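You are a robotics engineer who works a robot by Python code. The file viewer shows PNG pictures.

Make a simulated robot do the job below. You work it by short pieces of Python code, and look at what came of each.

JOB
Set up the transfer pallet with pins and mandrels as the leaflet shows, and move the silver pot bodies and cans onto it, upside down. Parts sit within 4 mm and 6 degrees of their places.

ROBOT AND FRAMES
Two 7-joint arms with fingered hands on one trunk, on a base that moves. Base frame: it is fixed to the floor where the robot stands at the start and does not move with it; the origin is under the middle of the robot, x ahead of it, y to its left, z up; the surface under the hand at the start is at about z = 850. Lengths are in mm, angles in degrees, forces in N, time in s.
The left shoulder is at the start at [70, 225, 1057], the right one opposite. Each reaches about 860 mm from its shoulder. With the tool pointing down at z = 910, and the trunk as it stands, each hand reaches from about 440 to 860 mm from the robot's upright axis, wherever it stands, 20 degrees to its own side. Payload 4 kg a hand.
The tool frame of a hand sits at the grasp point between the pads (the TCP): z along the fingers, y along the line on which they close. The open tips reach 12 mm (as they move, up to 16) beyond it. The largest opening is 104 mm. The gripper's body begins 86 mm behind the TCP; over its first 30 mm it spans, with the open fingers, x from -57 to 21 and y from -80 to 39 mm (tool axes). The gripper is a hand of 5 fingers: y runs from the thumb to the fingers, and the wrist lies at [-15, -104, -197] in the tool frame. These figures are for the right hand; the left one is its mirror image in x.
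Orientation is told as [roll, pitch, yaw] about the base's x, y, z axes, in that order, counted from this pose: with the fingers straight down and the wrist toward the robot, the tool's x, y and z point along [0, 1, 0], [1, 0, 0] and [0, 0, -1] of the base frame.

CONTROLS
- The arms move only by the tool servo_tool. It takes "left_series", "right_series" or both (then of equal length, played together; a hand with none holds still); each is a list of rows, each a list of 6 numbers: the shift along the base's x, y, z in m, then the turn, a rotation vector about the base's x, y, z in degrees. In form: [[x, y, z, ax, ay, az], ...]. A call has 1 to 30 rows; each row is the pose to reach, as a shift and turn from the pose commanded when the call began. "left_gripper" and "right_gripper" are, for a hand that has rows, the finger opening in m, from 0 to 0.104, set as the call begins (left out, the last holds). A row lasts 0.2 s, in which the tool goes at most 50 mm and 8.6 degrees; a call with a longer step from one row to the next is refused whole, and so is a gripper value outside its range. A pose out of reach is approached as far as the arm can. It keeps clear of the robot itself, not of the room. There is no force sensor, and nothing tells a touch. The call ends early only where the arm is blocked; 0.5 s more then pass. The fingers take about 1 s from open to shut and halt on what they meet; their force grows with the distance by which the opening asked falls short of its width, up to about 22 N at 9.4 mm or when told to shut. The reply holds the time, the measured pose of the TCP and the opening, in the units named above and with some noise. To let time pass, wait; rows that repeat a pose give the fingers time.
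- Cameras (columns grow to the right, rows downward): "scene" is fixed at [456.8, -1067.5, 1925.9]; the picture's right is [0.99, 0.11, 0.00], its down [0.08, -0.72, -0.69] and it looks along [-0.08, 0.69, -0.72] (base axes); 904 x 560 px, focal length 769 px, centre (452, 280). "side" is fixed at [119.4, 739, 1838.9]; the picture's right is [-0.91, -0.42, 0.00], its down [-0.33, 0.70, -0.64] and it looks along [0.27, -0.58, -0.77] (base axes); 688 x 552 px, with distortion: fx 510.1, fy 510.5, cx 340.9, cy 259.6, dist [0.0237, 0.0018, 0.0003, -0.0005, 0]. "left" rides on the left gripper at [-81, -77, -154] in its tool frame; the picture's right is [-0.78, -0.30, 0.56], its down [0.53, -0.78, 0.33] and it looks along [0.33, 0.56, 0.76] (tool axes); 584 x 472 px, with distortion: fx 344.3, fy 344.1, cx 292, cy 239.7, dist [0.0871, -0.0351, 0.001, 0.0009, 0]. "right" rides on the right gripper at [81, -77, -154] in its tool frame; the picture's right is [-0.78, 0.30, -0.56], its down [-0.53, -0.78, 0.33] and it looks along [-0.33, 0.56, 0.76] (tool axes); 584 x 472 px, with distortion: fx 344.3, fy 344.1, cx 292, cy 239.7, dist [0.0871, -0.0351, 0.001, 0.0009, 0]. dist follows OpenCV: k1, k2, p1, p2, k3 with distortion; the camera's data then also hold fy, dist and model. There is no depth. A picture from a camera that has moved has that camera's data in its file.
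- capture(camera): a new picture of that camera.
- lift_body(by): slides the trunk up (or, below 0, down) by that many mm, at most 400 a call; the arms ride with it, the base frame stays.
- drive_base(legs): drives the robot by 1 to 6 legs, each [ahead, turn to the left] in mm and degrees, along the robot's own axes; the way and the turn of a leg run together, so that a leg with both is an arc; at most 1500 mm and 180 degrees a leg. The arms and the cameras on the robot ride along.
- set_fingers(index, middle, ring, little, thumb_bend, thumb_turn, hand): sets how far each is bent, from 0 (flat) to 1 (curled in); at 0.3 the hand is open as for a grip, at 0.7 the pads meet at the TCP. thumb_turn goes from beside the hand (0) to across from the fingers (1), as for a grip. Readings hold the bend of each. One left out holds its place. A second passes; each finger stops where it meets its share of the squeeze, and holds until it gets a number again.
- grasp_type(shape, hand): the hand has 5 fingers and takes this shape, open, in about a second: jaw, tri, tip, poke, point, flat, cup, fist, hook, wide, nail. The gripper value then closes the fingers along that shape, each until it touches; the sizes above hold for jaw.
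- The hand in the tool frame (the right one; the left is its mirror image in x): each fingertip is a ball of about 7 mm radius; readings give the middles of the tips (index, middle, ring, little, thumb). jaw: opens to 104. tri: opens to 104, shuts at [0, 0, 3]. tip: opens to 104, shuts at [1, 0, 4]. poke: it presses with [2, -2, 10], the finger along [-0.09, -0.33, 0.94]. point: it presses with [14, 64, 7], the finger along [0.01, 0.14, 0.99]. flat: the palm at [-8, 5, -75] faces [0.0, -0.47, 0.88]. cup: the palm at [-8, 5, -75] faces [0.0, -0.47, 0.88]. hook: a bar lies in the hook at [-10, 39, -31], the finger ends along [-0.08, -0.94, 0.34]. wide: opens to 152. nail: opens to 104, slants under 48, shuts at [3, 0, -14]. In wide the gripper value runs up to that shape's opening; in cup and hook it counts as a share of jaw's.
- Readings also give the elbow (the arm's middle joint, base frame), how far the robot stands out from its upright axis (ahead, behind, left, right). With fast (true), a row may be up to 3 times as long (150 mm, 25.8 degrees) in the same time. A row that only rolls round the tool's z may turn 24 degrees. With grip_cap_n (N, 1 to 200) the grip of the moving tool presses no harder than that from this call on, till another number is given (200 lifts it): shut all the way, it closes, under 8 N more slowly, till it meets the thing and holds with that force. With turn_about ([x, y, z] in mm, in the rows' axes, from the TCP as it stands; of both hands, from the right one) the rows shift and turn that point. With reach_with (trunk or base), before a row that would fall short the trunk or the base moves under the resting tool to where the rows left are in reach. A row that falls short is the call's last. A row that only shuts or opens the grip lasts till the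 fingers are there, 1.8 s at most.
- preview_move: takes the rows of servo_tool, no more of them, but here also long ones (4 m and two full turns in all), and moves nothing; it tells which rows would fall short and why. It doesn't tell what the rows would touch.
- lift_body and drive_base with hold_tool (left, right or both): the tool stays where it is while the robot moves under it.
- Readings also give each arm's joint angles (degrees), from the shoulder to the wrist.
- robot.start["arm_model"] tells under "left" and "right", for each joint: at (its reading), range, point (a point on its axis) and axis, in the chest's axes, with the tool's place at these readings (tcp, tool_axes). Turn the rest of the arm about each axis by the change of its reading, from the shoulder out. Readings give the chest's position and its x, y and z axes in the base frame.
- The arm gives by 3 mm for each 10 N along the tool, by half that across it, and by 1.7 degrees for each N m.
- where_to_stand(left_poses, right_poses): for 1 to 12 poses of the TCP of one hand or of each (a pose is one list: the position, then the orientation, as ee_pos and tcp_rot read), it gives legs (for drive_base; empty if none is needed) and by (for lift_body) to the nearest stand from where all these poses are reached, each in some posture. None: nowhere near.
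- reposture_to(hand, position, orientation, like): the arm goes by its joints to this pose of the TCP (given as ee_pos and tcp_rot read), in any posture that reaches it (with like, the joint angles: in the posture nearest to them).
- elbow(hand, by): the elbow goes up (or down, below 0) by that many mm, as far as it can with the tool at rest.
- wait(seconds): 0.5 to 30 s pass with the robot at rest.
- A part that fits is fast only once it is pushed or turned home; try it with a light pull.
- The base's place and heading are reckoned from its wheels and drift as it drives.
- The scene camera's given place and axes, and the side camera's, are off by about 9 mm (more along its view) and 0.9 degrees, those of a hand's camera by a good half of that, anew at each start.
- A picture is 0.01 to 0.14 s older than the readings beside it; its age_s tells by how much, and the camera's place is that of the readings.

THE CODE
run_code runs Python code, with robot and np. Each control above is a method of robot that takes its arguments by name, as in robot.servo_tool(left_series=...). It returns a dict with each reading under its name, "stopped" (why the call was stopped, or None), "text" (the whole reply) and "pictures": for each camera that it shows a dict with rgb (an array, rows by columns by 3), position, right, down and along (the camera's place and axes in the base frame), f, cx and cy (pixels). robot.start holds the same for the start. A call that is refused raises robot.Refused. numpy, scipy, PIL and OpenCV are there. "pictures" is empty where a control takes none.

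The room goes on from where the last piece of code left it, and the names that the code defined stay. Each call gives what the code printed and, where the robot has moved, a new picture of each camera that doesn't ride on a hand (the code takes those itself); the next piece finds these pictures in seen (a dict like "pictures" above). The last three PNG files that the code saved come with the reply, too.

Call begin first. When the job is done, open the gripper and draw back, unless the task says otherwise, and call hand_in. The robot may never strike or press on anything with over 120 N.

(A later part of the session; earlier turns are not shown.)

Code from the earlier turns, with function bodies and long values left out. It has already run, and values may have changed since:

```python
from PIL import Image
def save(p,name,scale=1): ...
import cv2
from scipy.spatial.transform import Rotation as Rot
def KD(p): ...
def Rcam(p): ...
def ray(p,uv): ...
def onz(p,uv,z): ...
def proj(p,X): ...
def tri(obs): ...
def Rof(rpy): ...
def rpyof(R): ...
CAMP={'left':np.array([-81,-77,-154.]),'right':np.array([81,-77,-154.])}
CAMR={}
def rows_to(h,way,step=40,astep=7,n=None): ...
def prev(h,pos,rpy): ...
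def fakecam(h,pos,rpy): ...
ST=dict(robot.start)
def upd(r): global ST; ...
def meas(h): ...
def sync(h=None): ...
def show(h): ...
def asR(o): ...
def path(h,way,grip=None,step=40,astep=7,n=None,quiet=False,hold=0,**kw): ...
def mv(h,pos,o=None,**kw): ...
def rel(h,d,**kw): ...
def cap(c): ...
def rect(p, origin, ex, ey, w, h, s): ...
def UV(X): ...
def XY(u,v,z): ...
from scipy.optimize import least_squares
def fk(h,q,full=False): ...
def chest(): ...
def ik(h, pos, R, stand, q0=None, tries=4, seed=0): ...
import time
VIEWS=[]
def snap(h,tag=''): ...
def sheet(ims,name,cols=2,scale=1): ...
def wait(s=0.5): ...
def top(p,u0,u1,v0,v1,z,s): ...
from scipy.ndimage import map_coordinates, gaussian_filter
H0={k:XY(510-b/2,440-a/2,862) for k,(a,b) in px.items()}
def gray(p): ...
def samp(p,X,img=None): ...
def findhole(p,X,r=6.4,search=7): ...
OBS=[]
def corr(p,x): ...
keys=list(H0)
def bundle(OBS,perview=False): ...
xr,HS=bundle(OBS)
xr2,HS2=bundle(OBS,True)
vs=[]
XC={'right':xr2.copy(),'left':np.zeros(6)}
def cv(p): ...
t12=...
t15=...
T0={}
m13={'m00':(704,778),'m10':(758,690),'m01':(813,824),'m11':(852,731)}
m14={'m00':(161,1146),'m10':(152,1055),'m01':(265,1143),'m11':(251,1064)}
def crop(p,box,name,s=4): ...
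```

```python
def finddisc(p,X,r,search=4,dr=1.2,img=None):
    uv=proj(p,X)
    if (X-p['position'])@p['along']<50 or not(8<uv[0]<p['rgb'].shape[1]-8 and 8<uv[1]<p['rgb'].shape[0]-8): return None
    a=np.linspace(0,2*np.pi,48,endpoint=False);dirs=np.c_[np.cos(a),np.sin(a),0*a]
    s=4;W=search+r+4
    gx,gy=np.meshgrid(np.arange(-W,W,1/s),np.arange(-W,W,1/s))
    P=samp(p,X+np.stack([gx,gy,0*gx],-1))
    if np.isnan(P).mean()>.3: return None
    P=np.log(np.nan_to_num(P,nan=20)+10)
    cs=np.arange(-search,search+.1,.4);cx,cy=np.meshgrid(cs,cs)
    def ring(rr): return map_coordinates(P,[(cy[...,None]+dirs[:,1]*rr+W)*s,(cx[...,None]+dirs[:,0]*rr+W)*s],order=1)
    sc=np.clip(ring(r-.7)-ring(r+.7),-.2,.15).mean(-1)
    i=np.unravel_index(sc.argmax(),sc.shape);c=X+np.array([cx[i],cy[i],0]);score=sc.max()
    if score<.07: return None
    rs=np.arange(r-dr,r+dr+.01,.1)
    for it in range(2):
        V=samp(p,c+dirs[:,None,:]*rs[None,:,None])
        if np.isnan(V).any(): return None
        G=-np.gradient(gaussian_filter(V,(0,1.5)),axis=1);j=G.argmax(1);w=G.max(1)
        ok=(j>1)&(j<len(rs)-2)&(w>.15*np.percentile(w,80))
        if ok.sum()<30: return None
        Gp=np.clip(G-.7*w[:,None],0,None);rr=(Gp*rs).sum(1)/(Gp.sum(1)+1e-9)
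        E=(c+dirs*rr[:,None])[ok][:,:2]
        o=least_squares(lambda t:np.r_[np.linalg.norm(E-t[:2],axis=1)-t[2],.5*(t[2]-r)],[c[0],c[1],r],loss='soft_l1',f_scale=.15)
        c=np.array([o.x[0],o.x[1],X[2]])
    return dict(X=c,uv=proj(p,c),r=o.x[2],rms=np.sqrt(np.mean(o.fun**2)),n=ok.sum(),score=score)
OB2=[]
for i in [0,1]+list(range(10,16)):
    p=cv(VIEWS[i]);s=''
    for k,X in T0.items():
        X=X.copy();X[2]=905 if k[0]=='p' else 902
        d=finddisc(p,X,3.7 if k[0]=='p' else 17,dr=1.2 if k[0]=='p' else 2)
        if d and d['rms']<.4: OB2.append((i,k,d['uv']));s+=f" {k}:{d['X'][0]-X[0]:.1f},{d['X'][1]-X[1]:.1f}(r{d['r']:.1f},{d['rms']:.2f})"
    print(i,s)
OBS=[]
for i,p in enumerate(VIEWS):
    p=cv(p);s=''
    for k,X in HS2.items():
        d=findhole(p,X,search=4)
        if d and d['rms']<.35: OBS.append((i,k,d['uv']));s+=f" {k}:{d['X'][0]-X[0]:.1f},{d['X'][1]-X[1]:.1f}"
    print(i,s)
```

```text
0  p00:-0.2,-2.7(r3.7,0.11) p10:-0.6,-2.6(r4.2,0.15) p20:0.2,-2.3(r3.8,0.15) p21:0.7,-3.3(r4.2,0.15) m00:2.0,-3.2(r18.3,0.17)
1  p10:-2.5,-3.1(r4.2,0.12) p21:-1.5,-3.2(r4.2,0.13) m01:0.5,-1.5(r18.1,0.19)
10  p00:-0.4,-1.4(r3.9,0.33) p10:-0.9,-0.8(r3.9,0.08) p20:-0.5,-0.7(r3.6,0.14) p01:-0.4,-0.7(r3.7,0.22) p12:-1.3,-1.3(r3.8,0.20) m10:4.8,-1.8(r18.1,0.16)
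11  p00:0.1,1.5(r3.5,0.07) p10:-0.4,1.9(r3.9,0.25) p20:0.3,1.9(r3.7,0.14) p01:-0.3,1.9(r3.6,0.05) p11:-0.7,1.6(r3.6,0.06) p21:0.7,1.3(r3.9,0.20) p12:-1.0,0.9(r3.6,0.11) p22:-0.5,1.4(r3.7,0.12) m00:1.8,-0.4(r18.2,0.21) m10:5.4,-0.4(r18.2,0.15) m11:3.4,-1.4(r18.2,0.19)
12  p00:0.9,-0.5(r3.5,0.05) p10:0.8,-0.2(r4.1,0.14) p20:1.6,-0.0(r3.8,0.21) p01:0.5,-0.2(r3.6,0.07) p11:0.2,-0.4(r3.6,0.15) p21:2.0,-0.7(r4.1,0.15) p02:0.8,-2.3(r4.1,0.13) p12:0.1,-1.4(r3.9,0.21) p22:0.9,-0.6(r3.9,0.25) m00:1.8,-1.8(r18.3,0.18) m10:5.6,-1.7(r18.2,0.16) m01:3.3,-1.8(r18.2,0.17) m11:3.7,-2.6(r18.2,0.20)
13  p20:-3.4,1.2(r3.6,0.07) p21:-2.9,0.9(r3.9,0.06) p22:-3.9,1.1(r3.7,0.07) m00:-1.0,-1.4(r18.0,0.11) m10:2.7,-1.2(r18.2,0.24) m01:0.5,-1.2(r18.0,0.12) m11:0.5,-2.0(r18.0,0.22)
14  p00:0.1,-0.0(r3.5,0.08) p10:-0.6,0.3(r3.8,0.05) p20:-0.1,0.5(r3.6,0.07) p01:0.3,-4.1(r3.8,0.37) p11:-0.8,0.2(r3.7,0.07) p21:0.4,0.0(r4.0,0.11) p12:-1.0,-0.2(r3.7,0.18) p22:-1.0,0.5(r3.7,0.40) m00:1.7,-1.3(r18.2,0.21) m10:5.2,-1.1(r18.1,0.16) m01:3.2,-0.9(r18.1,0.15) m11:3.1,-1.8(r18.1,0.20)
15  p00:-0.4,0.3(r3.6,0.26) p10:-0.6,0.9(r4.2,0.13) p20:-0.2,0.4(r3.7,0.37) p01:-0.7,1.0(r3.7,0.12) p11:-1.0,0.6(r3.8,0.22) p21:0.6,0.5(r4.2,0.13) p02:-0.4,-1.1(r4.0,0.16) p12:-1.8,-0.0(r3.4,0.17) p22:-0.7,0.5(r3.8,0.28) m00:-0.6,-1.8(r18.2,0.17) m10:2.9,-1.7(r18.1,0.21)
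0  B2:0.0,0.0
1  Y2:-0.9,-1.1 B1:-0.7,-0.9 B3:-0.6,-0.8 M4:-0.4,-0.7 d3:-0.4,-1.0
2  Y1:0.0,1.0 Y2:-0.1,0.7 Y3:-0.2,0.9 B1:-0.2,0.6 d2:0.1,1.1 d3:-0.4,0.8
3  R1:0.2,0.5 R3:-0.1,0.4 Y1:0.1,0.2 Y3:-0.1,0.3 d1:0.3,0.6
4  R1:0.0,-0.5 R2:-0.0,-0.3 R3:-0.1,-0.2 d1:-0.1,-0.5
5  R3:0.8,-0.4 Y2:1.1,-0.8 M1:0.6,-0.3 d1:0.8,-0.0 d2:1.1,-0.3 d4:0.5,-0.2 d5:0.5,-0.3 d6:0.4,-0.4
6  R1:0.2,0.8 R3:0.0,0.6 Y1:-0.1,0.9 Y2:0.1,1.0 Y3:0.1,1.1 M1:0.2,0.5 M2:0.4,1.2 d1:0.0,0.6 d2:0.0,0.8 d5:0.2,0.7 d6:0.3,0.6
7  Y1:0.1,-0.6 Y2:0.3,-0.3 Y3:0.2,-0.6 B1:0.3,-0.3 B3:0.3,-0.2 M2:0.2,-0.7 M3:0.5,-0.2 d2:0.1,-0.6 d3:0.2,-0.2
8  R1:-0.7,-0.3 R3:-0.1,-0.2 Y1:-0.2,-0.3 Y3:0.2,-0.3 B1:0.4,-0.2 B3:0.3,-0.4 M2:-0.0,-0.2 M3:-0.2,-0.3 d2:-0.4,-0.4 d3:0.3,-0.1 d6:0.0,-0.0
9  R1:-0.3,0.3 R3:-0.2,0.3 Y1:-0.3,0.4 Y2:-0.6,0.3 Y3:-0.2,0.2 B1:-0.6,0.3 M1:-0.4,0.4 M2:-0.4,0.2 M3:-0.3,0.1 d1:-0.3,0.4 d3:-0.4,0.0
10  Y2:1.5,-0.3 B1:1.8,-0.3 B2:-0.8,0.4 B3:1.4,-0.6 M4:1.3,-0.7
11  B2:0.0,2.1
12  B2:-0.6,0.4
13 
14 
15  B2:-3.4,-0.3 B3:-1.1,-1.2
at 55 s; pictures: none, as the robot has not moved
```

```python
def jcorr(p,dq):
    # apply joint offsets dq (deg) to camera pose
    h=p['hand'];q=np.array(p['q'])
    P0,Ra=fk(h,q);P1,Rb=fk(h,q+dq)
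    Rt=Rcam(p)@CAMR[h].T; Pt=np.array(p['position'])-Rt@CAMP[h]
    dR=Ra.T@Rb;dP=Ra.T@(P1-P0)
    Rn=Rt@dR;Pn=Pt+Rt@dP
    o=dict(p);o['position']=Pn+Rn@CAMP[h];o['right'],o['down'],o['along']=(Rn@CAMR[h]).T
    return o
ALL=OBS+[o for o in OB2 if not(o[0]==14 and o[1]=='p01')]
PT={**HS2,**T0};allk=list(PT)
def bundle2(ALL,joint=0,pv=0,verbose=True):
    vi=sorted(set(o[0] for o in ALL));nk=len(allk);n0=16+2*nk
    obs={i:[o for o in ALL if o[0]==i] for i in vi}
    def unpack(x):
        return {k:np.r_[x[16+2*j:18+2*j],x[6] if k in HS2 else x[7] if k[0]=='p' else x[8]] for j,k in enumerate(allk)}
    def f(x):
        Hs=unpack(x);res=[]
        for m,i in enumerate(vi):
            q=VIEWS[i]
            if joint: q=jcorr(q,x[9:16])
            q=corr(q,x[:6])
            if pv: q=corr(q,x[n0+6*m:n0+6*m+6])
            ob=obs[i]
            res.append((proj(q,np.array([Hs[o[1]] for o in ob]))-np.array([o[2] for o in ob])).ravel()/.25)
        res.append(x[:3]/4);res.append(x[3:6]/.5);res.append(x[9:16]/.3)
        res.append(np.concatenate([x[16+2*j:18+2*j]-PT[k][:2] for j,k in enumerate(allk)])/20)
        if pv: res.append((x[n0:].reshape(-1,6)/[.6,.6,.6,.1,.1,.1]/pv).ravel())
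        return np.concatenate(res)
    x0=np.r_[xr2,869,905,902,np.zeros(7),np.concatenate([PT[k][:2] for k in allk]),np.zeros(6*len(vi) if pv else 0)]
    o=least_squares(f,x0,loss='soft_l1',max_nfev=15)
    cov=np.linalg.inv(o.jac.T@o.jac)
    print('x',np.round(o.x[:16],2).tolist(),'\nsd',np.round(np.sqrt(np.diag(cov))[:16],2).tolist(),'rms px',np.sqrt(np.mean(o.fun[:2*len(ALL)]**2))*.25)
    if pv and verbose:
        for i,a in zip(vi,np.round(o.x[n0:].reshape(-1,6),2).tolist()): print(i,a)
    return o.x,unpack(o.x)
t0=time.time()
xa,Pa=bundle2(ALL)
xb,Pb=bundle2(ALL,joint=1)
xc,Pc=bundle2(ALL,pv=1)
print(time.time()-t0)
for k in allk: print(k,UV(Pa[k]),UV(Pb[k]),UV(Pc[k]))
```

```text
x [4.85, -2.54, -2.22, 0.05, 0.09, 0.43, 870.79, 910.71, 905.58, -0.0, -0.0, -0.0, 0.0, -0.0, -0.0, 0.0] 
sd [0.39, 0.31, 0.3, 0.04, 0.05, 0.03, 0.36, 0.39, 0.44, 0.3, 0.3, 0.3, 0.3, 0.3, 0.3, 0.3] rms px 0.7329258346942178
x [4.26, -1.73, -1.96, 0.14, 0.19, 0.47, 869.5, 908.09, 902.05, -0.14, -0.3, -0.04, 0.12, -0.01, -0.08, 0.13] 
sd [0.52, 0.57, 0.33, 0.1, 0.08, 0.29, 1.13, 1.04, 1.2, 0.11, 0.05, 0.04, 0.03, 0.03, 0.03, 0.31] rms px 0.6531543284347276
x [1.45, -2.2, -0.07, -0.01, 0.25, 0.23, 867.63, 906.77, 903.1, -0.0, 0.0, 0.0, 0.0, 0.0, -0.0, 0.0] 
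sd [0.84, 0.74, 1.38, 0.08, 0.08, 0.08, 1.53, 1.45, 1.54, 0.3, 0.3, 0.3, 0.3, 0.3, 0.3, 0.3] rms px 0.33323483869423765
0 [-0.29, 0.04, 0.14, -0.11, -0.14, 0.26]
1 [-0.14, -0.09, 0.04, 0.24, -0.06, -0.03]
2 [0.04, 0.03, 0.24, -0.04, 0.08, -0.06]
3 [-0.03, 0.02, 0.16, -0.06, -0.01, -0.02]
4 [-0.05, -0.01, -0.06, 0.02, -0.08, -0.01]
5 [-0.06, -0.03, 0.03, 0.02, -0.09, 0.09]
6 [0.2, 0.07, -0.37, -0.05, 0.13, 0.0]
7 [0.06, -0.02, -0.32, 0.0, -0.03, 0.0]
8 [-0.06, -0.01, -0.01, 0.05, 0.03, 0.05]
9 [-0.0, -0.12, 0.05, 0.01, 0.11, 0.02]
10 [-0.15, -0.13, 0.07, -0.07, -0.04, -0.08]
11 [0.28, 0.03, 0.44, -0.06, 0.13, -0.15]
12 [-0.15, 0.23, -0.17, -0.0, -0.08, 0.08]
13 [-0.22, -0.02, 0.68, 0.46, -0.09, -0.16]
14 [-0.01, -0.12, 0.23, -0.14, 0.12, 0.01]
15 [0.35, 0.12, 0.06, 0.28, 0.1, 0.04]
8.593100309371948
R1 [452.3 300.4 870.8] [448.7 303.  869.5] [451.2 300.6 867.6]
R2 [301.5 388.9 870.8] [297.7 391.4 869.5] [300.2 389.1 867.6]
R3 [299.8 214.3 870.8] [296.6 216.5 869.5] [298.9 214.3 867.6]
Y1 [415.4 166.2 870.8] [412.2 168.7 869.5] [414.6 166.4 867.6]
Y2 [414.5  25.1 870.8] [411.9  27.7 869.5] [413.5  26.  867.6]
Y3 [292.9  97.  870.8] [290.2  99.3 869.5] [292.3  97.  867.6]
B1 [408.8 -23.1 870.8] [406.1 -20.4 869.5] [408.2 -21.9 867.6]
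B2 [ 409.7 -146.   870.8] [ 406.6 -143.5  869.5] [ 408.3 -145.   867.6]
B3 [301.7 -84.  870.8] [299.4 -81.3 869.5] [301.3 -82.9 867.6]
M1 [235.3 157.5 870.8] [232.3 159.3 869.5] [234.2 157.5 867.6]
M2 [234.2  67.4 870.8] [231.7  69.4 869.5] [233.5  67.5 867.6]
M3 [233.4 -22.9 870.8] [231.1 -20.8 869.5] [232.8 -22.4 867.6]
M4 [ 232.5 -113.9  870.8] [ 230.3 -111.5  869.5] [ 232.5 -112.3  867.6]
d1 [437.1 375.8 870.8] [433.2 378.3 869.5] [435.5 375.6 867.6]
d2 [440.5 225.6 870.8] [437.1 228.1 869.5] [439.4 225.8 867.6]
d3 [308.4   6.1 870.8] [306.    8.4 869.5] [307.8   6.9 867.6]
d4 [232.9 373.  870.8] [229.3 374.8 869.5] [231.  372.4 867.6]
d5 [226.9 302.8 870.8] [223.4 304.5 869.5] [225.4 302.4 867.6]
d6 [231.1 232.7 870.8] [227.9 234.4 869.5] [229.8 232.4 867.6]
p00 [ 242.6 -263.6  910.7] [ 240.9 -260.9  908.1] [ 241.9 -262.4  906.8]
p10 [ 292.5 -263.8  910.7] [ 290.8 -261.   908.1] [ 292.1 -262.7  906.8]
p20 [ 342.4 -264.3  910.7] [ 340.7 -261.5  908.1] [ 342.2 -262.9  906.8]
p01 [ 242.1 -323.6  910.7] [ 240.5 -320.8  908.1] [ 241.6 -322.5  906.8]
p11 [ 291.9 -323.6  910.7] [ 290.4 -320.8  908.1] [ 291.7 -322.7  906.8]
p21 [ 341.8 -324.3  910.7] [ 340.1 -321.3  908.1] [ 341.8 -323.2  906.8]
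p02 [ 240.7 -384.3  910.7] [ 240.2 -380.9  908.1] [ 241.2 -382.9  906.8]
p12 [ 291.5 -383.4  910.7] [ 290.  -380.4  908.1] [ 291.4 -382.9  906.8]
p22 [ 341.  -384.2  910.7] [ 339.7 -380.9  908.1] [ 341.7 -383.2  906.8]
m00 [ 407.2 -281.7  905.6] [ 405.5 -278.6  902. ] [ 406.4 -280.4  903.1]
m10 [ 486.7 -282.4  905.6] [ 484.8 -279.1  902. ] [ 484.5 -280.9  903.1]
m01 [ 405.7 -367.8  905.6] [ 404.4 -364.4  902. ] [ 405.  -365.8  903.1]
m11 [ 485.9 -367.9  905.6] [ 483.9 -364.5  902. ] [ 484.7 -366.3  903.1]
at 55 s; pictures: none, as the robot has not moved
```

```python
XC['right']=xc[:6].copy()
mv('right',(200,-330,1000),(0,0,-16))
vs=[]
def grip(h,g,rows=1,**kw):
    r=upd(robot.servo_tool(**{h+'_series':[[0,0,0,0,0,0]]*rows,h+'_gripper':g/1000},**kw));return r
def fing(h): print(ST[h+'_shape'],'gap',ST[h+'_finger_gap'],'bend',ST[h+'_bend'],'tips',ST[h+'_fingertips'])
for sh in ['tri','tip','jaw']:
    upd(robot.grasp_type(shape=sh,hand='right'));fing('right')
    for g in [40,18]:
        grip('right',g);wait();fing('right')
    vs.append(snap('right'))
    vs.append(crop(cap('scene'),(260,180,452,335),None,3))
sheet(vs,'a.png')
```

```text
right t 56.6 pos [ 199.3 -329.2 1001.3] rot [ -0.1   0.1 -15.9] gap 103.5 err [-0.7  0.8  1.3] elbow [-184.5 -395.8 1291.3] chest [-199.   142.5 1205.3]
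tri gap 102.2 bend [0.31, 0.3, 0.93, 0.92, 0.3, 0.97] tips [[7.9, 58.2, 2.1], [-8.4, 59.0, 4.2], [-25.2, -6.5, -52.2], [-37.1, -8.9, -55.6], [0.0, -58.4, 2.0]]
tri gap 39.5 bend [0.55, 0.55, 0.95, 0.96, 0.55, 1.0] tips [[9.1, 27.6, 4.3], [-7.8, 26.7, 3.4], [-25.4, -7.2, -54.2], [-36.2, -7.4, -60.4], [-0.2, -28.3, 2.9]]
tri gap 18.6 bend [0.63, 0.63, 0.95, 0.96, 0.63, 1.0] tips [[8.8, 15.4, 4.1], [-8.4, 16.4, 4.5], [-24.2, -7.1, -55.8], [-36.4, -8.7, -62.2], [-0.1, -17.5, 2.7]]
tip gap 95.4 bend [0.32, 0.91, 0.95, 0.96, 0.33, 0.97] tips [[1.5, 54.9, 2.9], [-9.7, -4.5, -43.1], [-24.2, -7.1, -55.8], [-36.4, -8.7, -62.2], [0.6, -57.4, 2.3]]
tip gap 40.4 bend [0.54, 0.93, 0.95, 0.96, 0.54, 1.0] tips [[0.8, 26.9, 3.7], [-8.9, -4.0, -47.9], [-25.1, -7.2, -54.2], [-36.7, -7.5, -60.8], [-0.2, -27.9, 3.4]]
tip gap 17.3 bend [0.63, 0.93, 0.95, 0.96, 0.64, 1.0] tips [[1.1, 14.4, 3.5], [-9.0, -2.7, -47.3], [-25.1, -7.2, -54.2], [-36.7, -8.0, -60.8], [0.2, -17.1, 2.8]]
jaw gap 94.4 bend [0.31, 0.36, 0.37, 0.4, 0.34, 0.98] tips [[4.9, 57.4, 3.2], [-11.7, 51.7, 3.6], [-28.1, 50.1, 2.1], [-43.1, 47.7, -15.9], [0.3, -57.9, 1.6]]
jaw gap 40.8 bend [0.55, 0.55, 0.54, 0.55, 0.54, 1.0] tips [[5.5, 27.1, 4.0], [-10.8, 26.9, 3.9], [-26.6, 28.6, -0.3], [-41.7, 30.1, -11.7], [0.1, -27.1, 3.3]]
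jaw gap 17.2 bend [0.64, 0.63, 0.63, 0.63, 0.63, 1.0] tips [[5.7, 16.3, 3.5], [-11.2, 16.5, 3.5], [-26.9, 17.3, -0.4], [-42.5, 18.8, -11.7], [-0.1, -17.6, 2.9]]
at 72 s; pictures: scene, side, a.png
```

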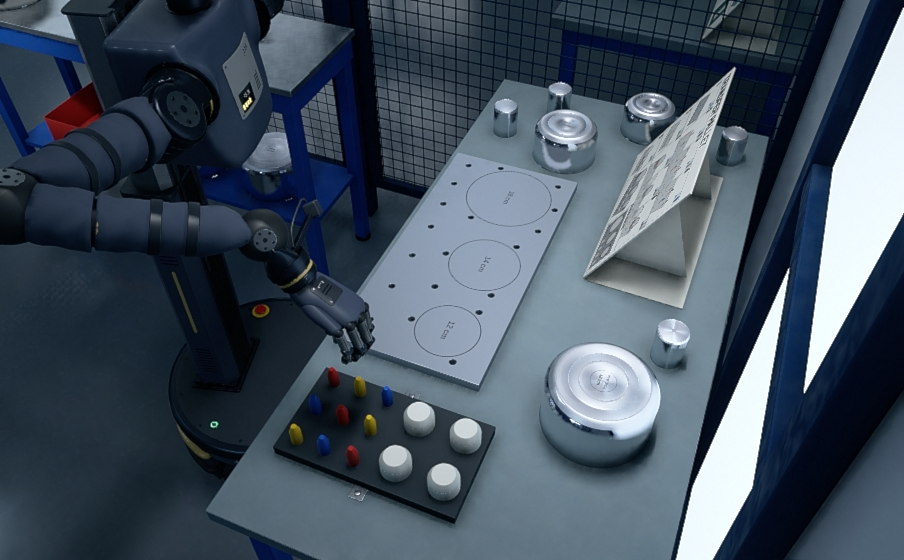

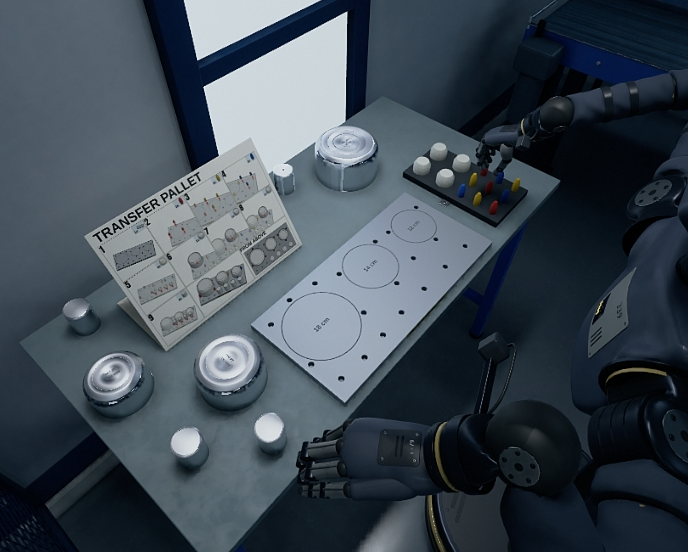

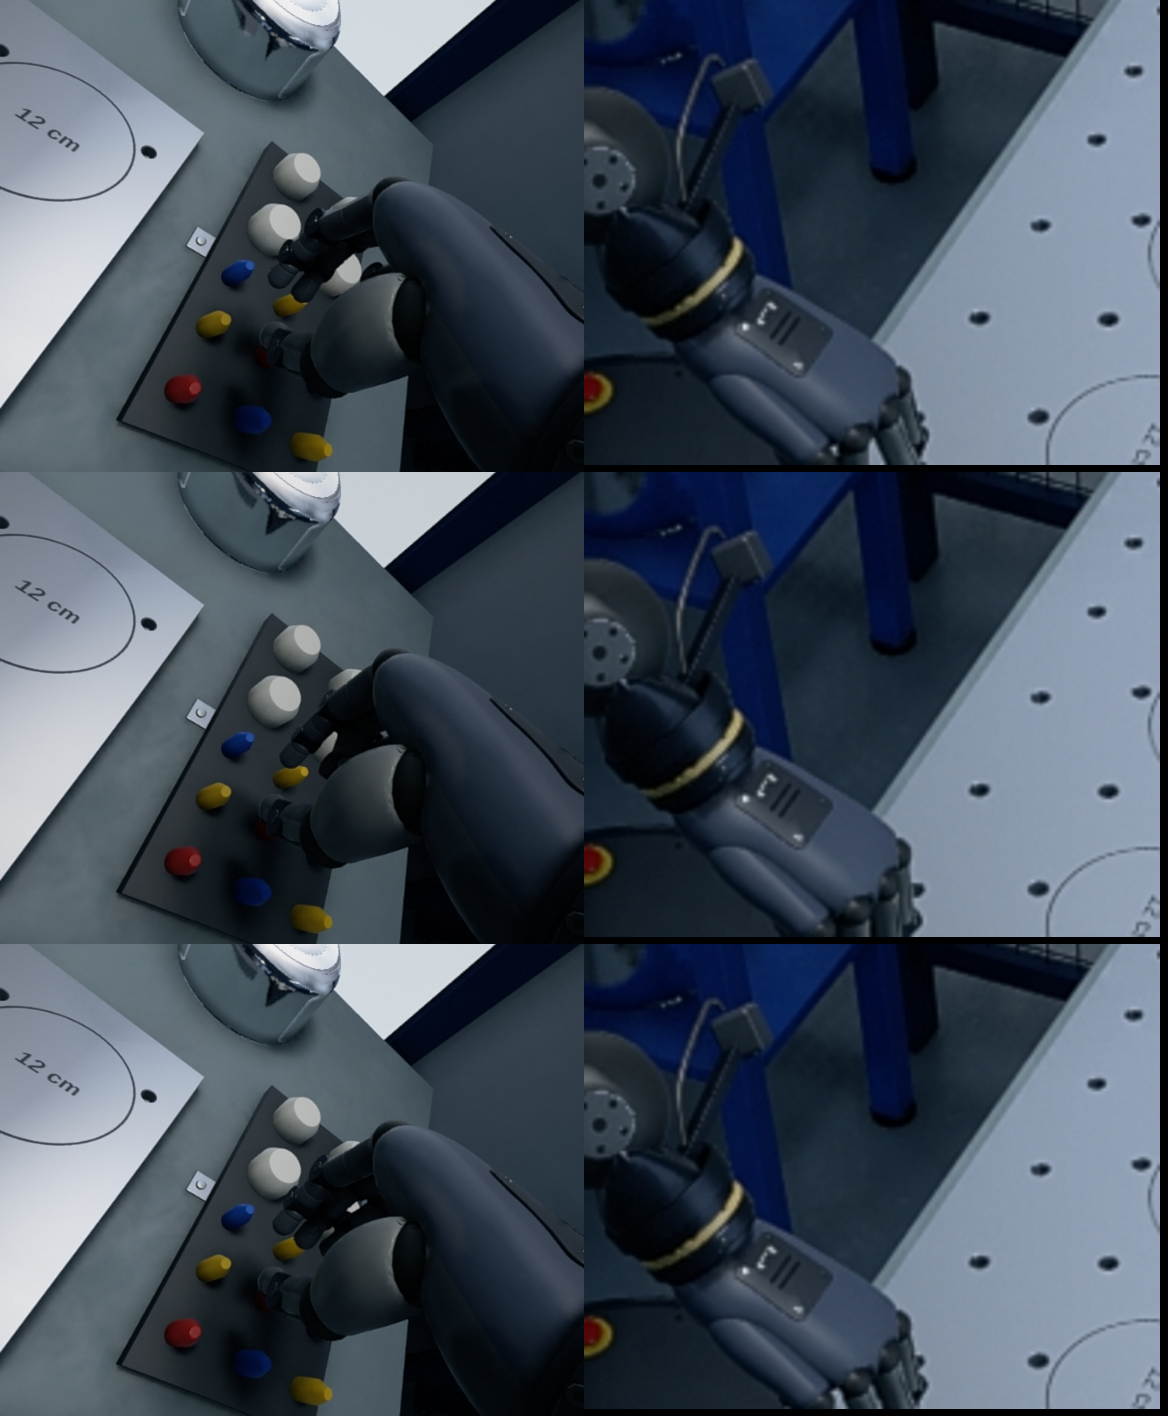

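```python
def toolpose(p):
    h=p['hand'];Rt=Rcam(p)@CAMR[h].T;return np.array(p['position'])-Rt@CAMP[h],Rt
CAMP['right']=np.array([81.1,-77.,-154.]);
def zoom(p,X,name=None,w=70,s=6,marks=(),circ=()):
    q=cv(p) if 'hand' in p else p
    c=np.round(proj(q,X)).astype(int);box=(c[0]-w,c[1]-w,c[0]+w,c[1]+w)
    im=crop(p,box,None,s).copy()
    im=(255*(im/255.)**0.65).astype('u1')
    def T(uv): return (np.array(uv)-np.array(box[:2])+.5)*s-.5
    for m in marks:
        u=T(proj(q,m));cv2.drawMarker(im,(int(u[0]),int(u[1])),(0,255,0),cv2.MARKER_CROSS,10,1)
    for pts in circ:
        for u in T(proj(q,pts)): cv2.circle(im,(int(round(u[0])),int(round(u[1]))),1,(0,255,0),-1)
    if name: save(im,name)
    return im
def circle(c,r,n=(0,0,1),k=36):
    n=np.array(n,float);n/=np.linalg.norm(n);a=np.cross(n,[1,0,0.]);a/=np.linalg.norm(a);b=np.cross(n,a);t=np.linspace(0,2*np.pi,k,endpoint=False)
    return np.array(c)+r*(np.cos(t)[:,None]*a+np.sin(t)[:,None]*b)
def tipcircs(p):
    P,Rt=toolpose(p);q=cv(p);o=[]
    for t in ST[p['hand']+'_fingertips']:
        c=P+Rt@np.array(t);o.append(circle(c,7,c-q['position'],24))
    return o
upd(robot.grasp_type(shape='tri',hand='right'));grip('right',36)
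PIN={k:Pc[k].copy() for k in Pc if k[0]=='p'};MAN={k:Pc[k].copy() for k in Pc if k[0]=='m'};HOLE={k:Pc[k].copy() for k in HS2}
X=PIN['p00']
mv('right',X+[0,0,25],(0,0,-16));wait(1)
p=snap('right');fing('right');print(toolpose(p)[0])
for k in PIN:
    d=finddisc(cv(p),PIN[k],3.7)
    if d: print(k,d['X']-PIN[k],round(d['r'],2),round(d['rms'],2))
zoom(p,X+[0,0,0],'a.png',w=90,s=6,circ=tipcircs(p)+[circle(X,3.7),circle(X-[0,0,14],9),circle(X-[0,0,40],9)])
save(p,'b.png',1.5)
```

```text
right t 75.7 pos [ 161.2 -318.5  932.2] rot [  0.    0.1 -15.9] gap 35.7 err [-0.1 -0.1  0.4] elbow [-192.7 -396.1 1289.5] chest [-199.   142.3 1205.4]
tri gap 35.7 bend [0.56, 0.56, 0.95, 0.96, 0.57, 1.0] tips [[8.6, 25.0, 3.9], [-9.1, 25.7, 3.9], [-24.6, -7.0, -54.9], [-36.3, -7.8, -60.2], [-0.3, -25.8, 2.9]]
[ 161.9 -317.6  932. ]
p00 [-0.2 -1.   0. ] 3.9 0.18
p10 [-2.8 -4.1  0. ] 3.15 0.48
p20 [-0.1 -0.8  0. ] 3.99 0.22
p21 [-1.  -2.2  0. ] 3.28 0.4
p02 [-0.5 -1.4  0. ] 4.15 0.13
at 77 s; pictures: scene, side, a.png, b.png
```

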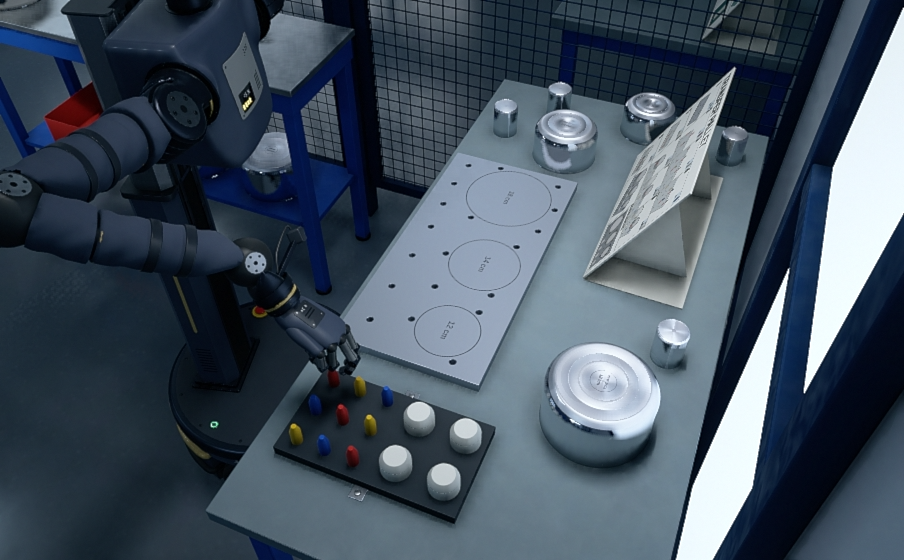

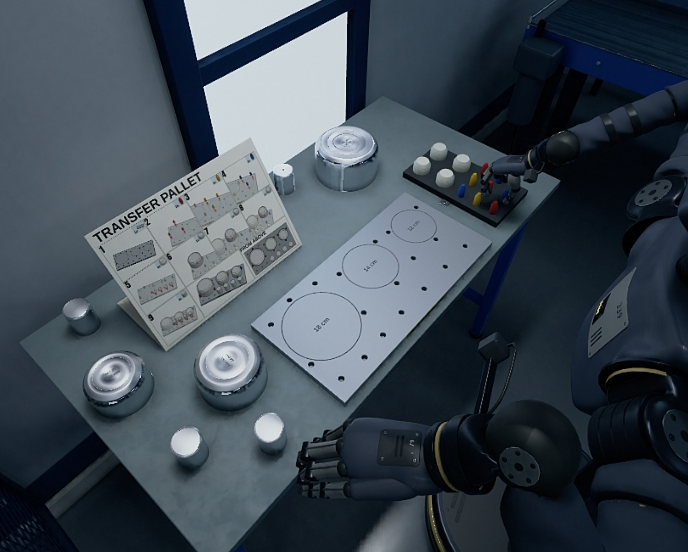

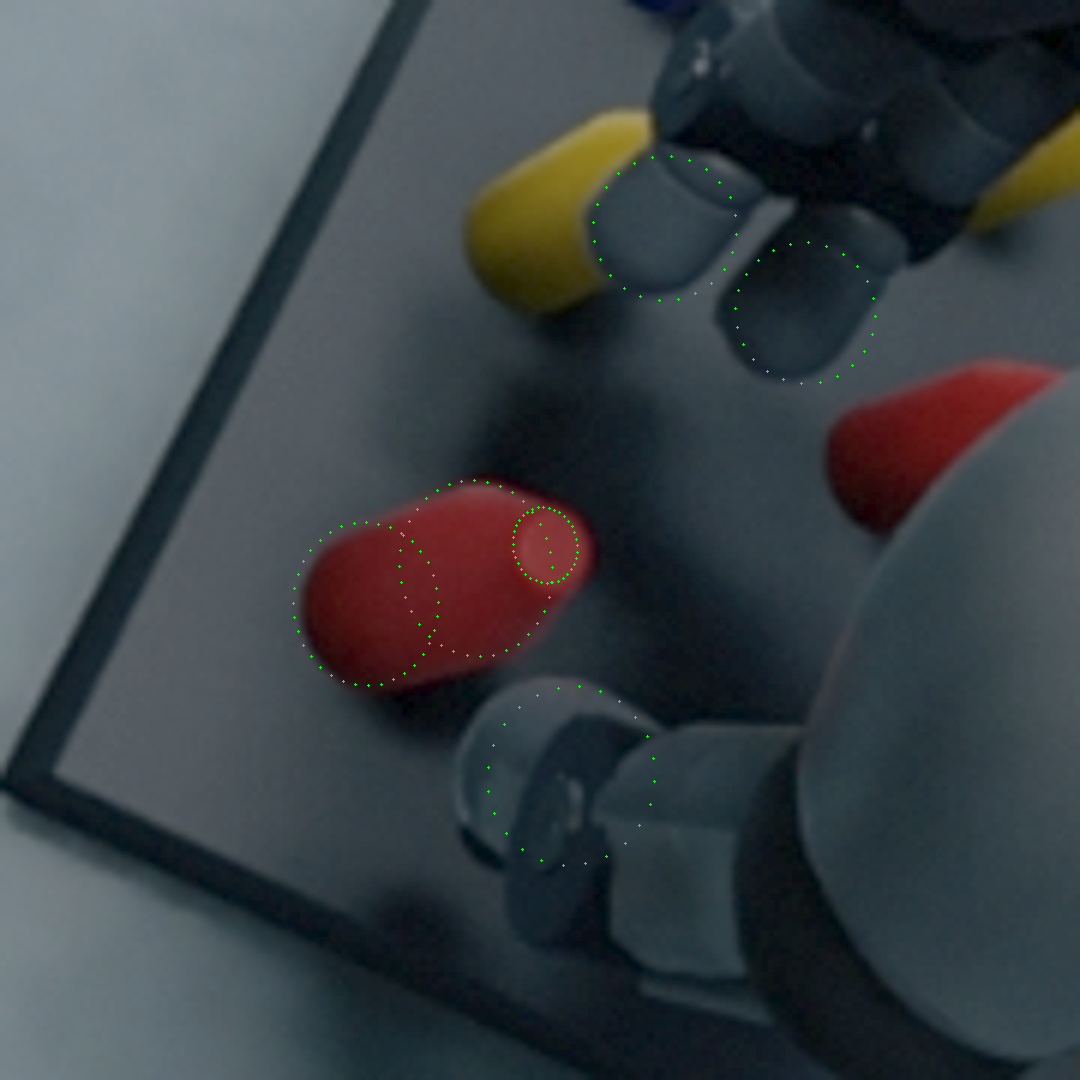

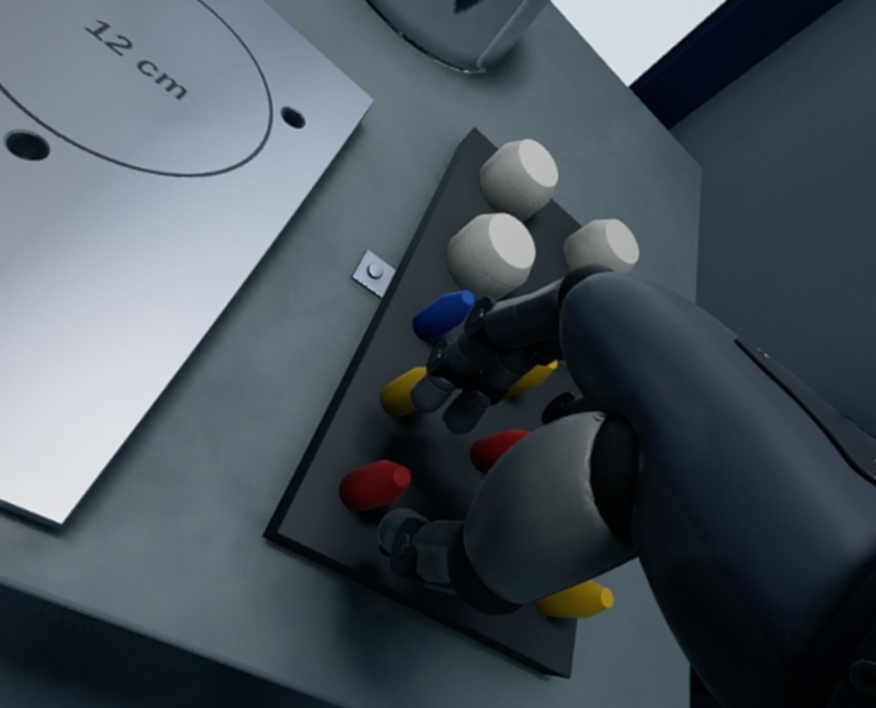

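```python
from scipy.spatial import ConvexHull
def chroma(p,col):
    a=p['rgb'].astype(float);R,G,B=a[...,0],a[...,1],a[...,2]
    if col=='R': return R-(G+B)/2*0.8
    if col=='Y': return (R+G)/2-B*0.85
    if col=='B': return B-(R+G)/2*1.25
    if col=='W': return (R+G+B)/3
PROF={'pin':[(0,3.7),(14,9),(40,9)],'man':[(0,18.2),(20,24.5),(36,24.5)]}
def axis_of(t): 
    a=np.array([np.tan(np.radians(t[0])),np.tan(np.radians(t[1])),1.]);return a/np.linalg.norm(a)
def modelpts(x,prof,k=60):
    a=axis_of(x[3:5]);return np.vstack([circle(x[:3]-a*d,r,a,k) for d,r in prof])
def silh(q,x,prof,n=110):
    M=modelpts(x,prof);uv=proj(q,M);hv=ConvexHull(uv).vertices
    P=uv[hv];seg=np.roll(P,-1,0)-P;L=np.linalg.norm(seg,axis=1);cum=np.r_[0,np.cumsum(L)]
    s=np.linspace(0,cum[-1],n,endpoint=False);i=np.searchsorted(cum,s,side='right')-1;w=(s-cum[i])/L[i]
    nrm=np.c_[seg[i,1],-seg[i,0]]/L[i][:,None]
    return hv[i],np.roll(hv,-1)[i],w,P[i]+seg[i]*w[:,None],nrm
def fitobj(p,x0,col,prof,sig=(5,5,.3,3,3),occl=None,rng=(6,3,2.5),dbg=None,minw=1.5,toptoo=True):
    q=cv(p);C=gaussian_filter(chroma(p,col),.6);x0=np.array(x0,float);x=x0.copy();G0=gaussian_filter(gray(p),.6)
    for R_ in rng:
        ia,ib,w,P,N=silh(q,x,prof)
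        ts=np.arange(-R_,R_+.01,.25);S=P[:,None]+N[:,None]*ts[None,:,None]
        V=map_coordinates(C,[S[...,1],S[...,0]],order=1);G=-np.gradient(V,axis=1)*4
        j=G.argmax(1);g=G.max(1);Gp=np.clip(G-.7*g[:,None],0,None);t=(Gp*ts).sum(1)/(Gp.sum(1)+1e-9)
        ok=(g>minw)&(j>0)&(j<len(ts)-1)
        if occl is not None:
            for c,r in occl: ok&=np.linalg.norm(P-c,axis=1)>r
        E=P+N*t[:,None]
        def f(y):
            uv=proj(q,modelpts(y,prof));Q=uv[ia]*(1-w[:,None])+uv[ib]*w[:,None]
            r=((Q-E)*N).sum(1)[ok]/.4
            r=np.sign(r)*np.sqrt(np.log1p(r*r))
            return np.r_[r,(y-x0)/np.array(sig)*2]
        o=least_squares(f,x,diff_step=None,x_scale=1.);x=o.x
    uv=proj(q,modelpts(x,prof));Q=uv[ia]*(1-w[:,None])+uv[ib]*w[:,None];r=((Q-E)*N).sum(1)
    info=dict(n=int(ok.sum()),med=round(float(np.median(np.abs(r[ok]))),2),mean=round(float(np.median(r[ok])),2))
    if dbg is not None:
        c=np.round(proj(q,x[:3]-[0,0,20])).astype(int);W=55 if prof is PROF['pin'] else 80;s=5 if prof is PROF['pin'] else 3.5;box=(c[0]-W,c[1]-W,c[0]+W,c[1]+W)
        im=(255*(crop(p,box,None,s)/255.)**.65).astype('u1')
        T=lambda u:tuple(int(round(v)) for v in (u-np.array(box[:2])+.5)*s-.5)
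        for u in Q: cv2.circle(im,T(u),1,(0,255,0),-1)
        for u in E[ok]: cv2.circle(im,T(u),1,(255,255,255),-1)
        for u in proj(q,circle(x[:3],prof[0][1],axis_of(x[3:5]),20)): cv2.circle(im,T(u),1,(0,255,0),-1)
        dbg.append(im)
    return x,info
def occ(p,extra=2.0,thumb=4):
    P,Rt=toolpose(p);q=cv(p);o=[]
    tips=p.get('tips',ST[p['hand']+'_fingertips'])
    for i in (4,):
        for dz in (0,-8,-16):
            c=P+Rt@(np.array(tips[i])+[0,0,dz]);o.append((proj(q,c),(7+thumb)*344/np.linalg.norm(c-q['position'])))
    c=P+Rt@np.array(tips[0]);o.append((proj(q,c),(7+extra)*344/np.linalg.norm(c-q['position'])))
    return o
def intool(p,x):
    P,Rt=toolpose(p);a=Rt.T@axis_of(x[3:5]);return Rt.T@(x[:3]-P),np.degrees(np.arctan(a[:2]/-a[2]))
dbg=[]
x,info=fitobj(p,np.r_[X,0,0],'R',PROF['pin'],dbg=dbg,occl=occ(p));print(x,info,intool(p,x))
x,info=fitobj(p,np.r_[X,0,0],'R',PROF['pin'],sig=(5,5,.3,.1,.1),occl=occ(p));print(x,info,intool(p,x))
P,Rt=toolpose(p)
d=x[:3]-Rt@np.array([0,1.0,0])-P;d[2]=0;print('corr',d)
rel('right',d+[0,0,-20],step=10);wait(.5)
p=snap('right');x,info=fitobj(p,np.r_[X,0,0],'R',PROF['pin'],sig=(5,5,.3,.1,.1),occl=occ(p),dbg=dbg);print(x,info,intool(p,x))
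rel('right',[0,0,-26],step=10);wait(.5)
p=snap('right');x,info=fitobj(p,np.r_[X,0,0],'R',PROF['pin'],sig=(5,5,.3,.1,.1),occl=occ(p),dbg=dbg);print(x,info,intool(p,x))
sheet(dbg,'a.png')
```

```text
[ 161.3 -319.7  906.8    0.2    0.2] {'n': 110, 'med': 0.18, 'mean': -0.08} (array([-2.1,  0.1, 25.2]), array([-0. ,  0.1]))
[ 161.3 -319.8  906.8    0.     0. ] {'n': 110, 'med': 0.18, 'mean': -0.06} (array([-2.2,  0. , 25.2]), array([-0.3, -0. ]))
corr [-1.6 -2.   0. ]
right t 77.7 pos [ 160.5 -320.1  910.8] rot [ -0.1   0.1 -15.9] gap 35.7 err [ 0.8  0.3 -1. ] elbow [-183.1 -403.2 1278.5] chest [-199.2  142.4 1205.3]
[ 161.  -320.1  906.8    0.     0. ] {'n': 110, 'med': 0.22, 'mean': -0.07} (array([0.2, 1.6, 4.8]), array([-0.3,  0. ]))
right t 79.2 pos [ 158.8 -321.   886.6] rot [ -0.1   0.1 -16. ] gap 35.3 err [-0.9 -0.6  0.8] elbow [-175.1 -404.9 1265. ] chest [-199.4  142.3 1205.3]
[ 162.1 -320.2  906.8   -0.     0. ] {'n': 110, 'med': 0.16, 'mean': -0.02} (array([  0.3,   1.8, -20.7]), array([-0.1,  0.1]))
at 80 s; pictures: scene, side, a.png
```

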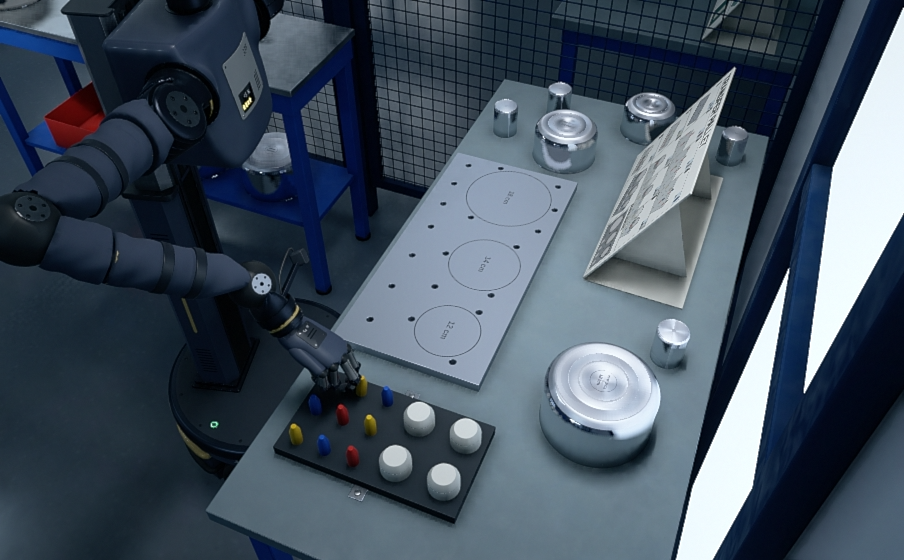

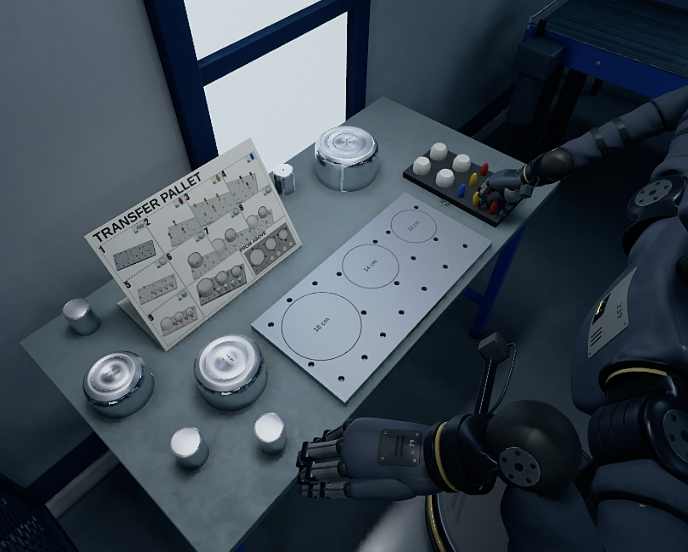

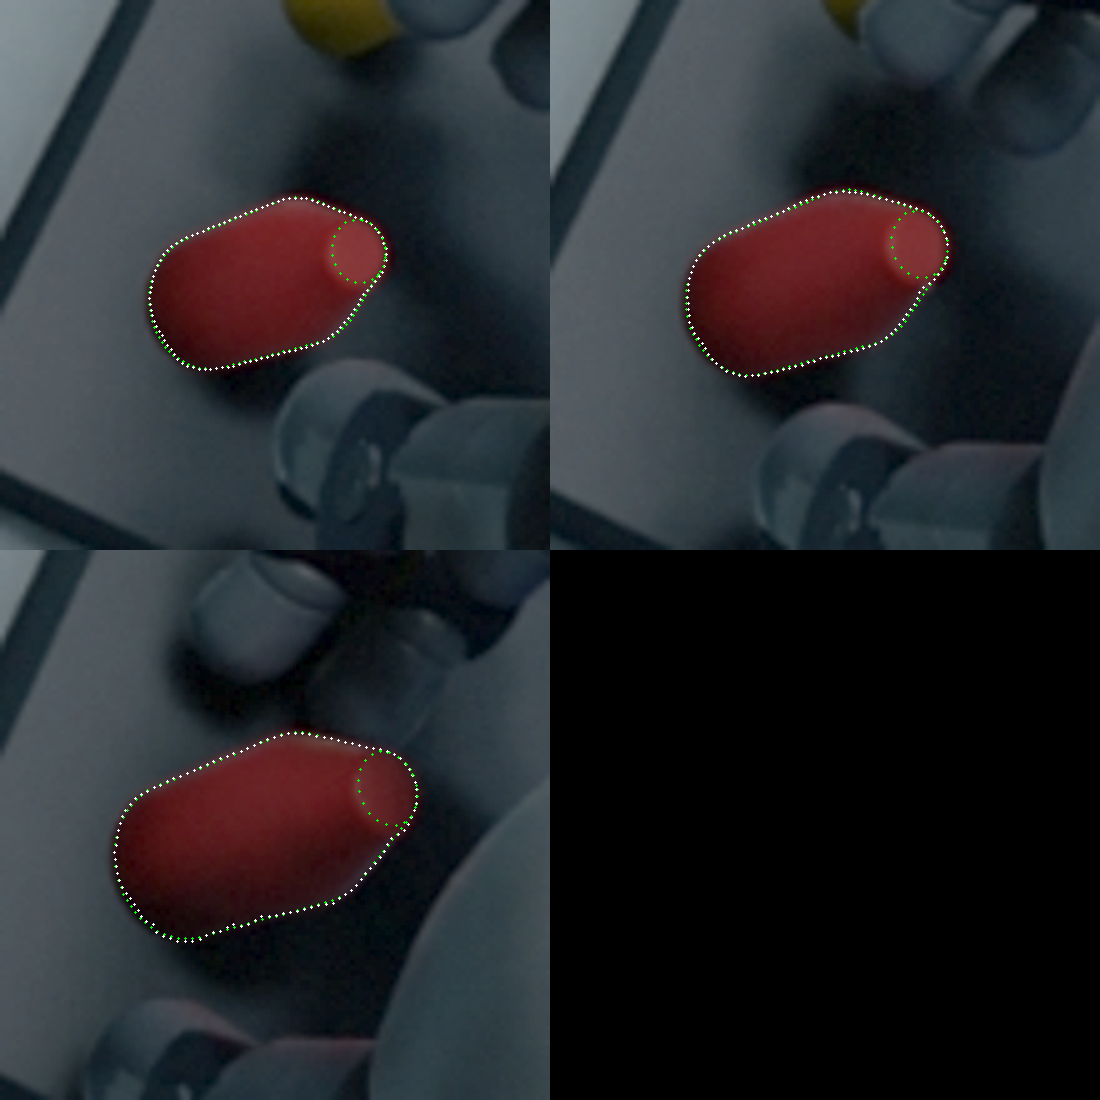

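```python
def inhand(col,prof,guess,h='right',dbg=None,sig=(3,3,.5,6,6),**kw):
    p=snap(h);p['tips']=ST[h+'_fingertips'];P,Rt=toolpose(p)
    a=Rt@np.array([np.tan(np.radians(guess[3])),np.tan(np.radians(guess[4])),-1.])
    x0=np.r_[P+Rt@np.array(guess[:3]),np.degrees(np.arctan(a[:2]/a[2]))]
    x,info=fitobj(p,x0,col,prof,sig=sig,occl=occ(p),dbg=dbg,**kw)
    t,a=intool(p,x);print('obj',x,'tool',t,a,info,'gap',ST[h+'_finger_gap'])
    return p,x,np.r_[t,a]
dbg=[]
grip('right',0,grip_cap_n=14);wait(.5);fing('right')
p,x,g=inhand('R',PROF['pin'],[.3,1.5,-20.7,0,0],dbg=dbg)
rel('right',[0,0,6],step=3);
p,x,g=inhand('R',PROF['pin'],g,dbg=dbg)
rel('right',[0,0,18],step=4);wait(.5)
p,x,g=inhand('R',PROF['pin'],g,dbg=dbg)
rel('right',[0,0,50],step=20);wait(.5)
p,x,g=inhand('R',PROF['pin'],g,dbg=dbg);fing('right')
sheet(dbg,'a.png');save(p,'b.png',1.5)
```

```text
tri gap 11.8 bend [0.67, 0.68, 0.98, 0.99, 0.65, 1.0] tips [[7.7, 12.1, 4.3], [-8.9, 10.1, 2.8], [-23.8, -7.4, -60.4], [-36.0, -8.1, -65.6], [0.2, -13.9, 3.5]]
obj [ 163.  -321.1  906.7    1.3   -1.6] tool [ -0.6   2.9 -20.7] [-1.3  1.7] {'n': 55, 'med': 0.15, 'mean': -0.02} gap 11.8
right t 82.9 pos [ 160.2 -319.7  892.2] rot [ -0.1   0.1 -15.9] gap 11.1 err [0.5 0.7 0.4] elbow [-176.8 -405.3 1267.2] chest [-199.1  142.3 1205.3]
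obj [ 162.6 -320.4  913.3    1.5   -2. ] tool [ -0.4   2.7 -20.8] [-1.7  2. ] {'n': 55, 'med': 0.15, 'mean': -0.03} gap 11.1
right t 84.2 pos [ 160.6 -320.6  909.3] rot [ -0.1   0.1 -15.9] gap 11.1 err [ 0.9 -0.2 -0.5] elbow [-183.6 -401.8 1279.9] chest [-199.2  142.4 1205.3]
obj [ 162.4 -322.   930.7    1.6   -2. ] tool [ -0.3   2.7 -20.8] [-1.7  2.1] {'n': 56, 'med': 0.09, 'mean': -0.03} gap 11.1
right t 85.7 pos [ 159.6 -318.6  959.2] rot [ -0.1   0.1 -15.9] gap 11.1 err [-0.1  1.8 -0.6] elbow [-206.3 -390.3 1303.6] chest [-198.1  142.4 1206.7]
obj [ 162.5 -319.7  980.2    1.9   -1.5] tool [ -0.1   2.8 -20.8] [-1.2  2.2] {'n': 41, 'med': 0.08, 'mean': -0.0} gap 11.1
tri gap 11.1 bend [0.66, 0.68, 1.0, 1.0, 0.65, 1.0] tips [[9.4, 12.0, 4.4], [-8.9, 10.1, 2.8], [-24.2, -4.0, -65.4], [-38.1, -5.6, -70.5], [0.2, -13.9, 3.5]]
at 86 s; pictures: scene, side, a.png, b.png
```

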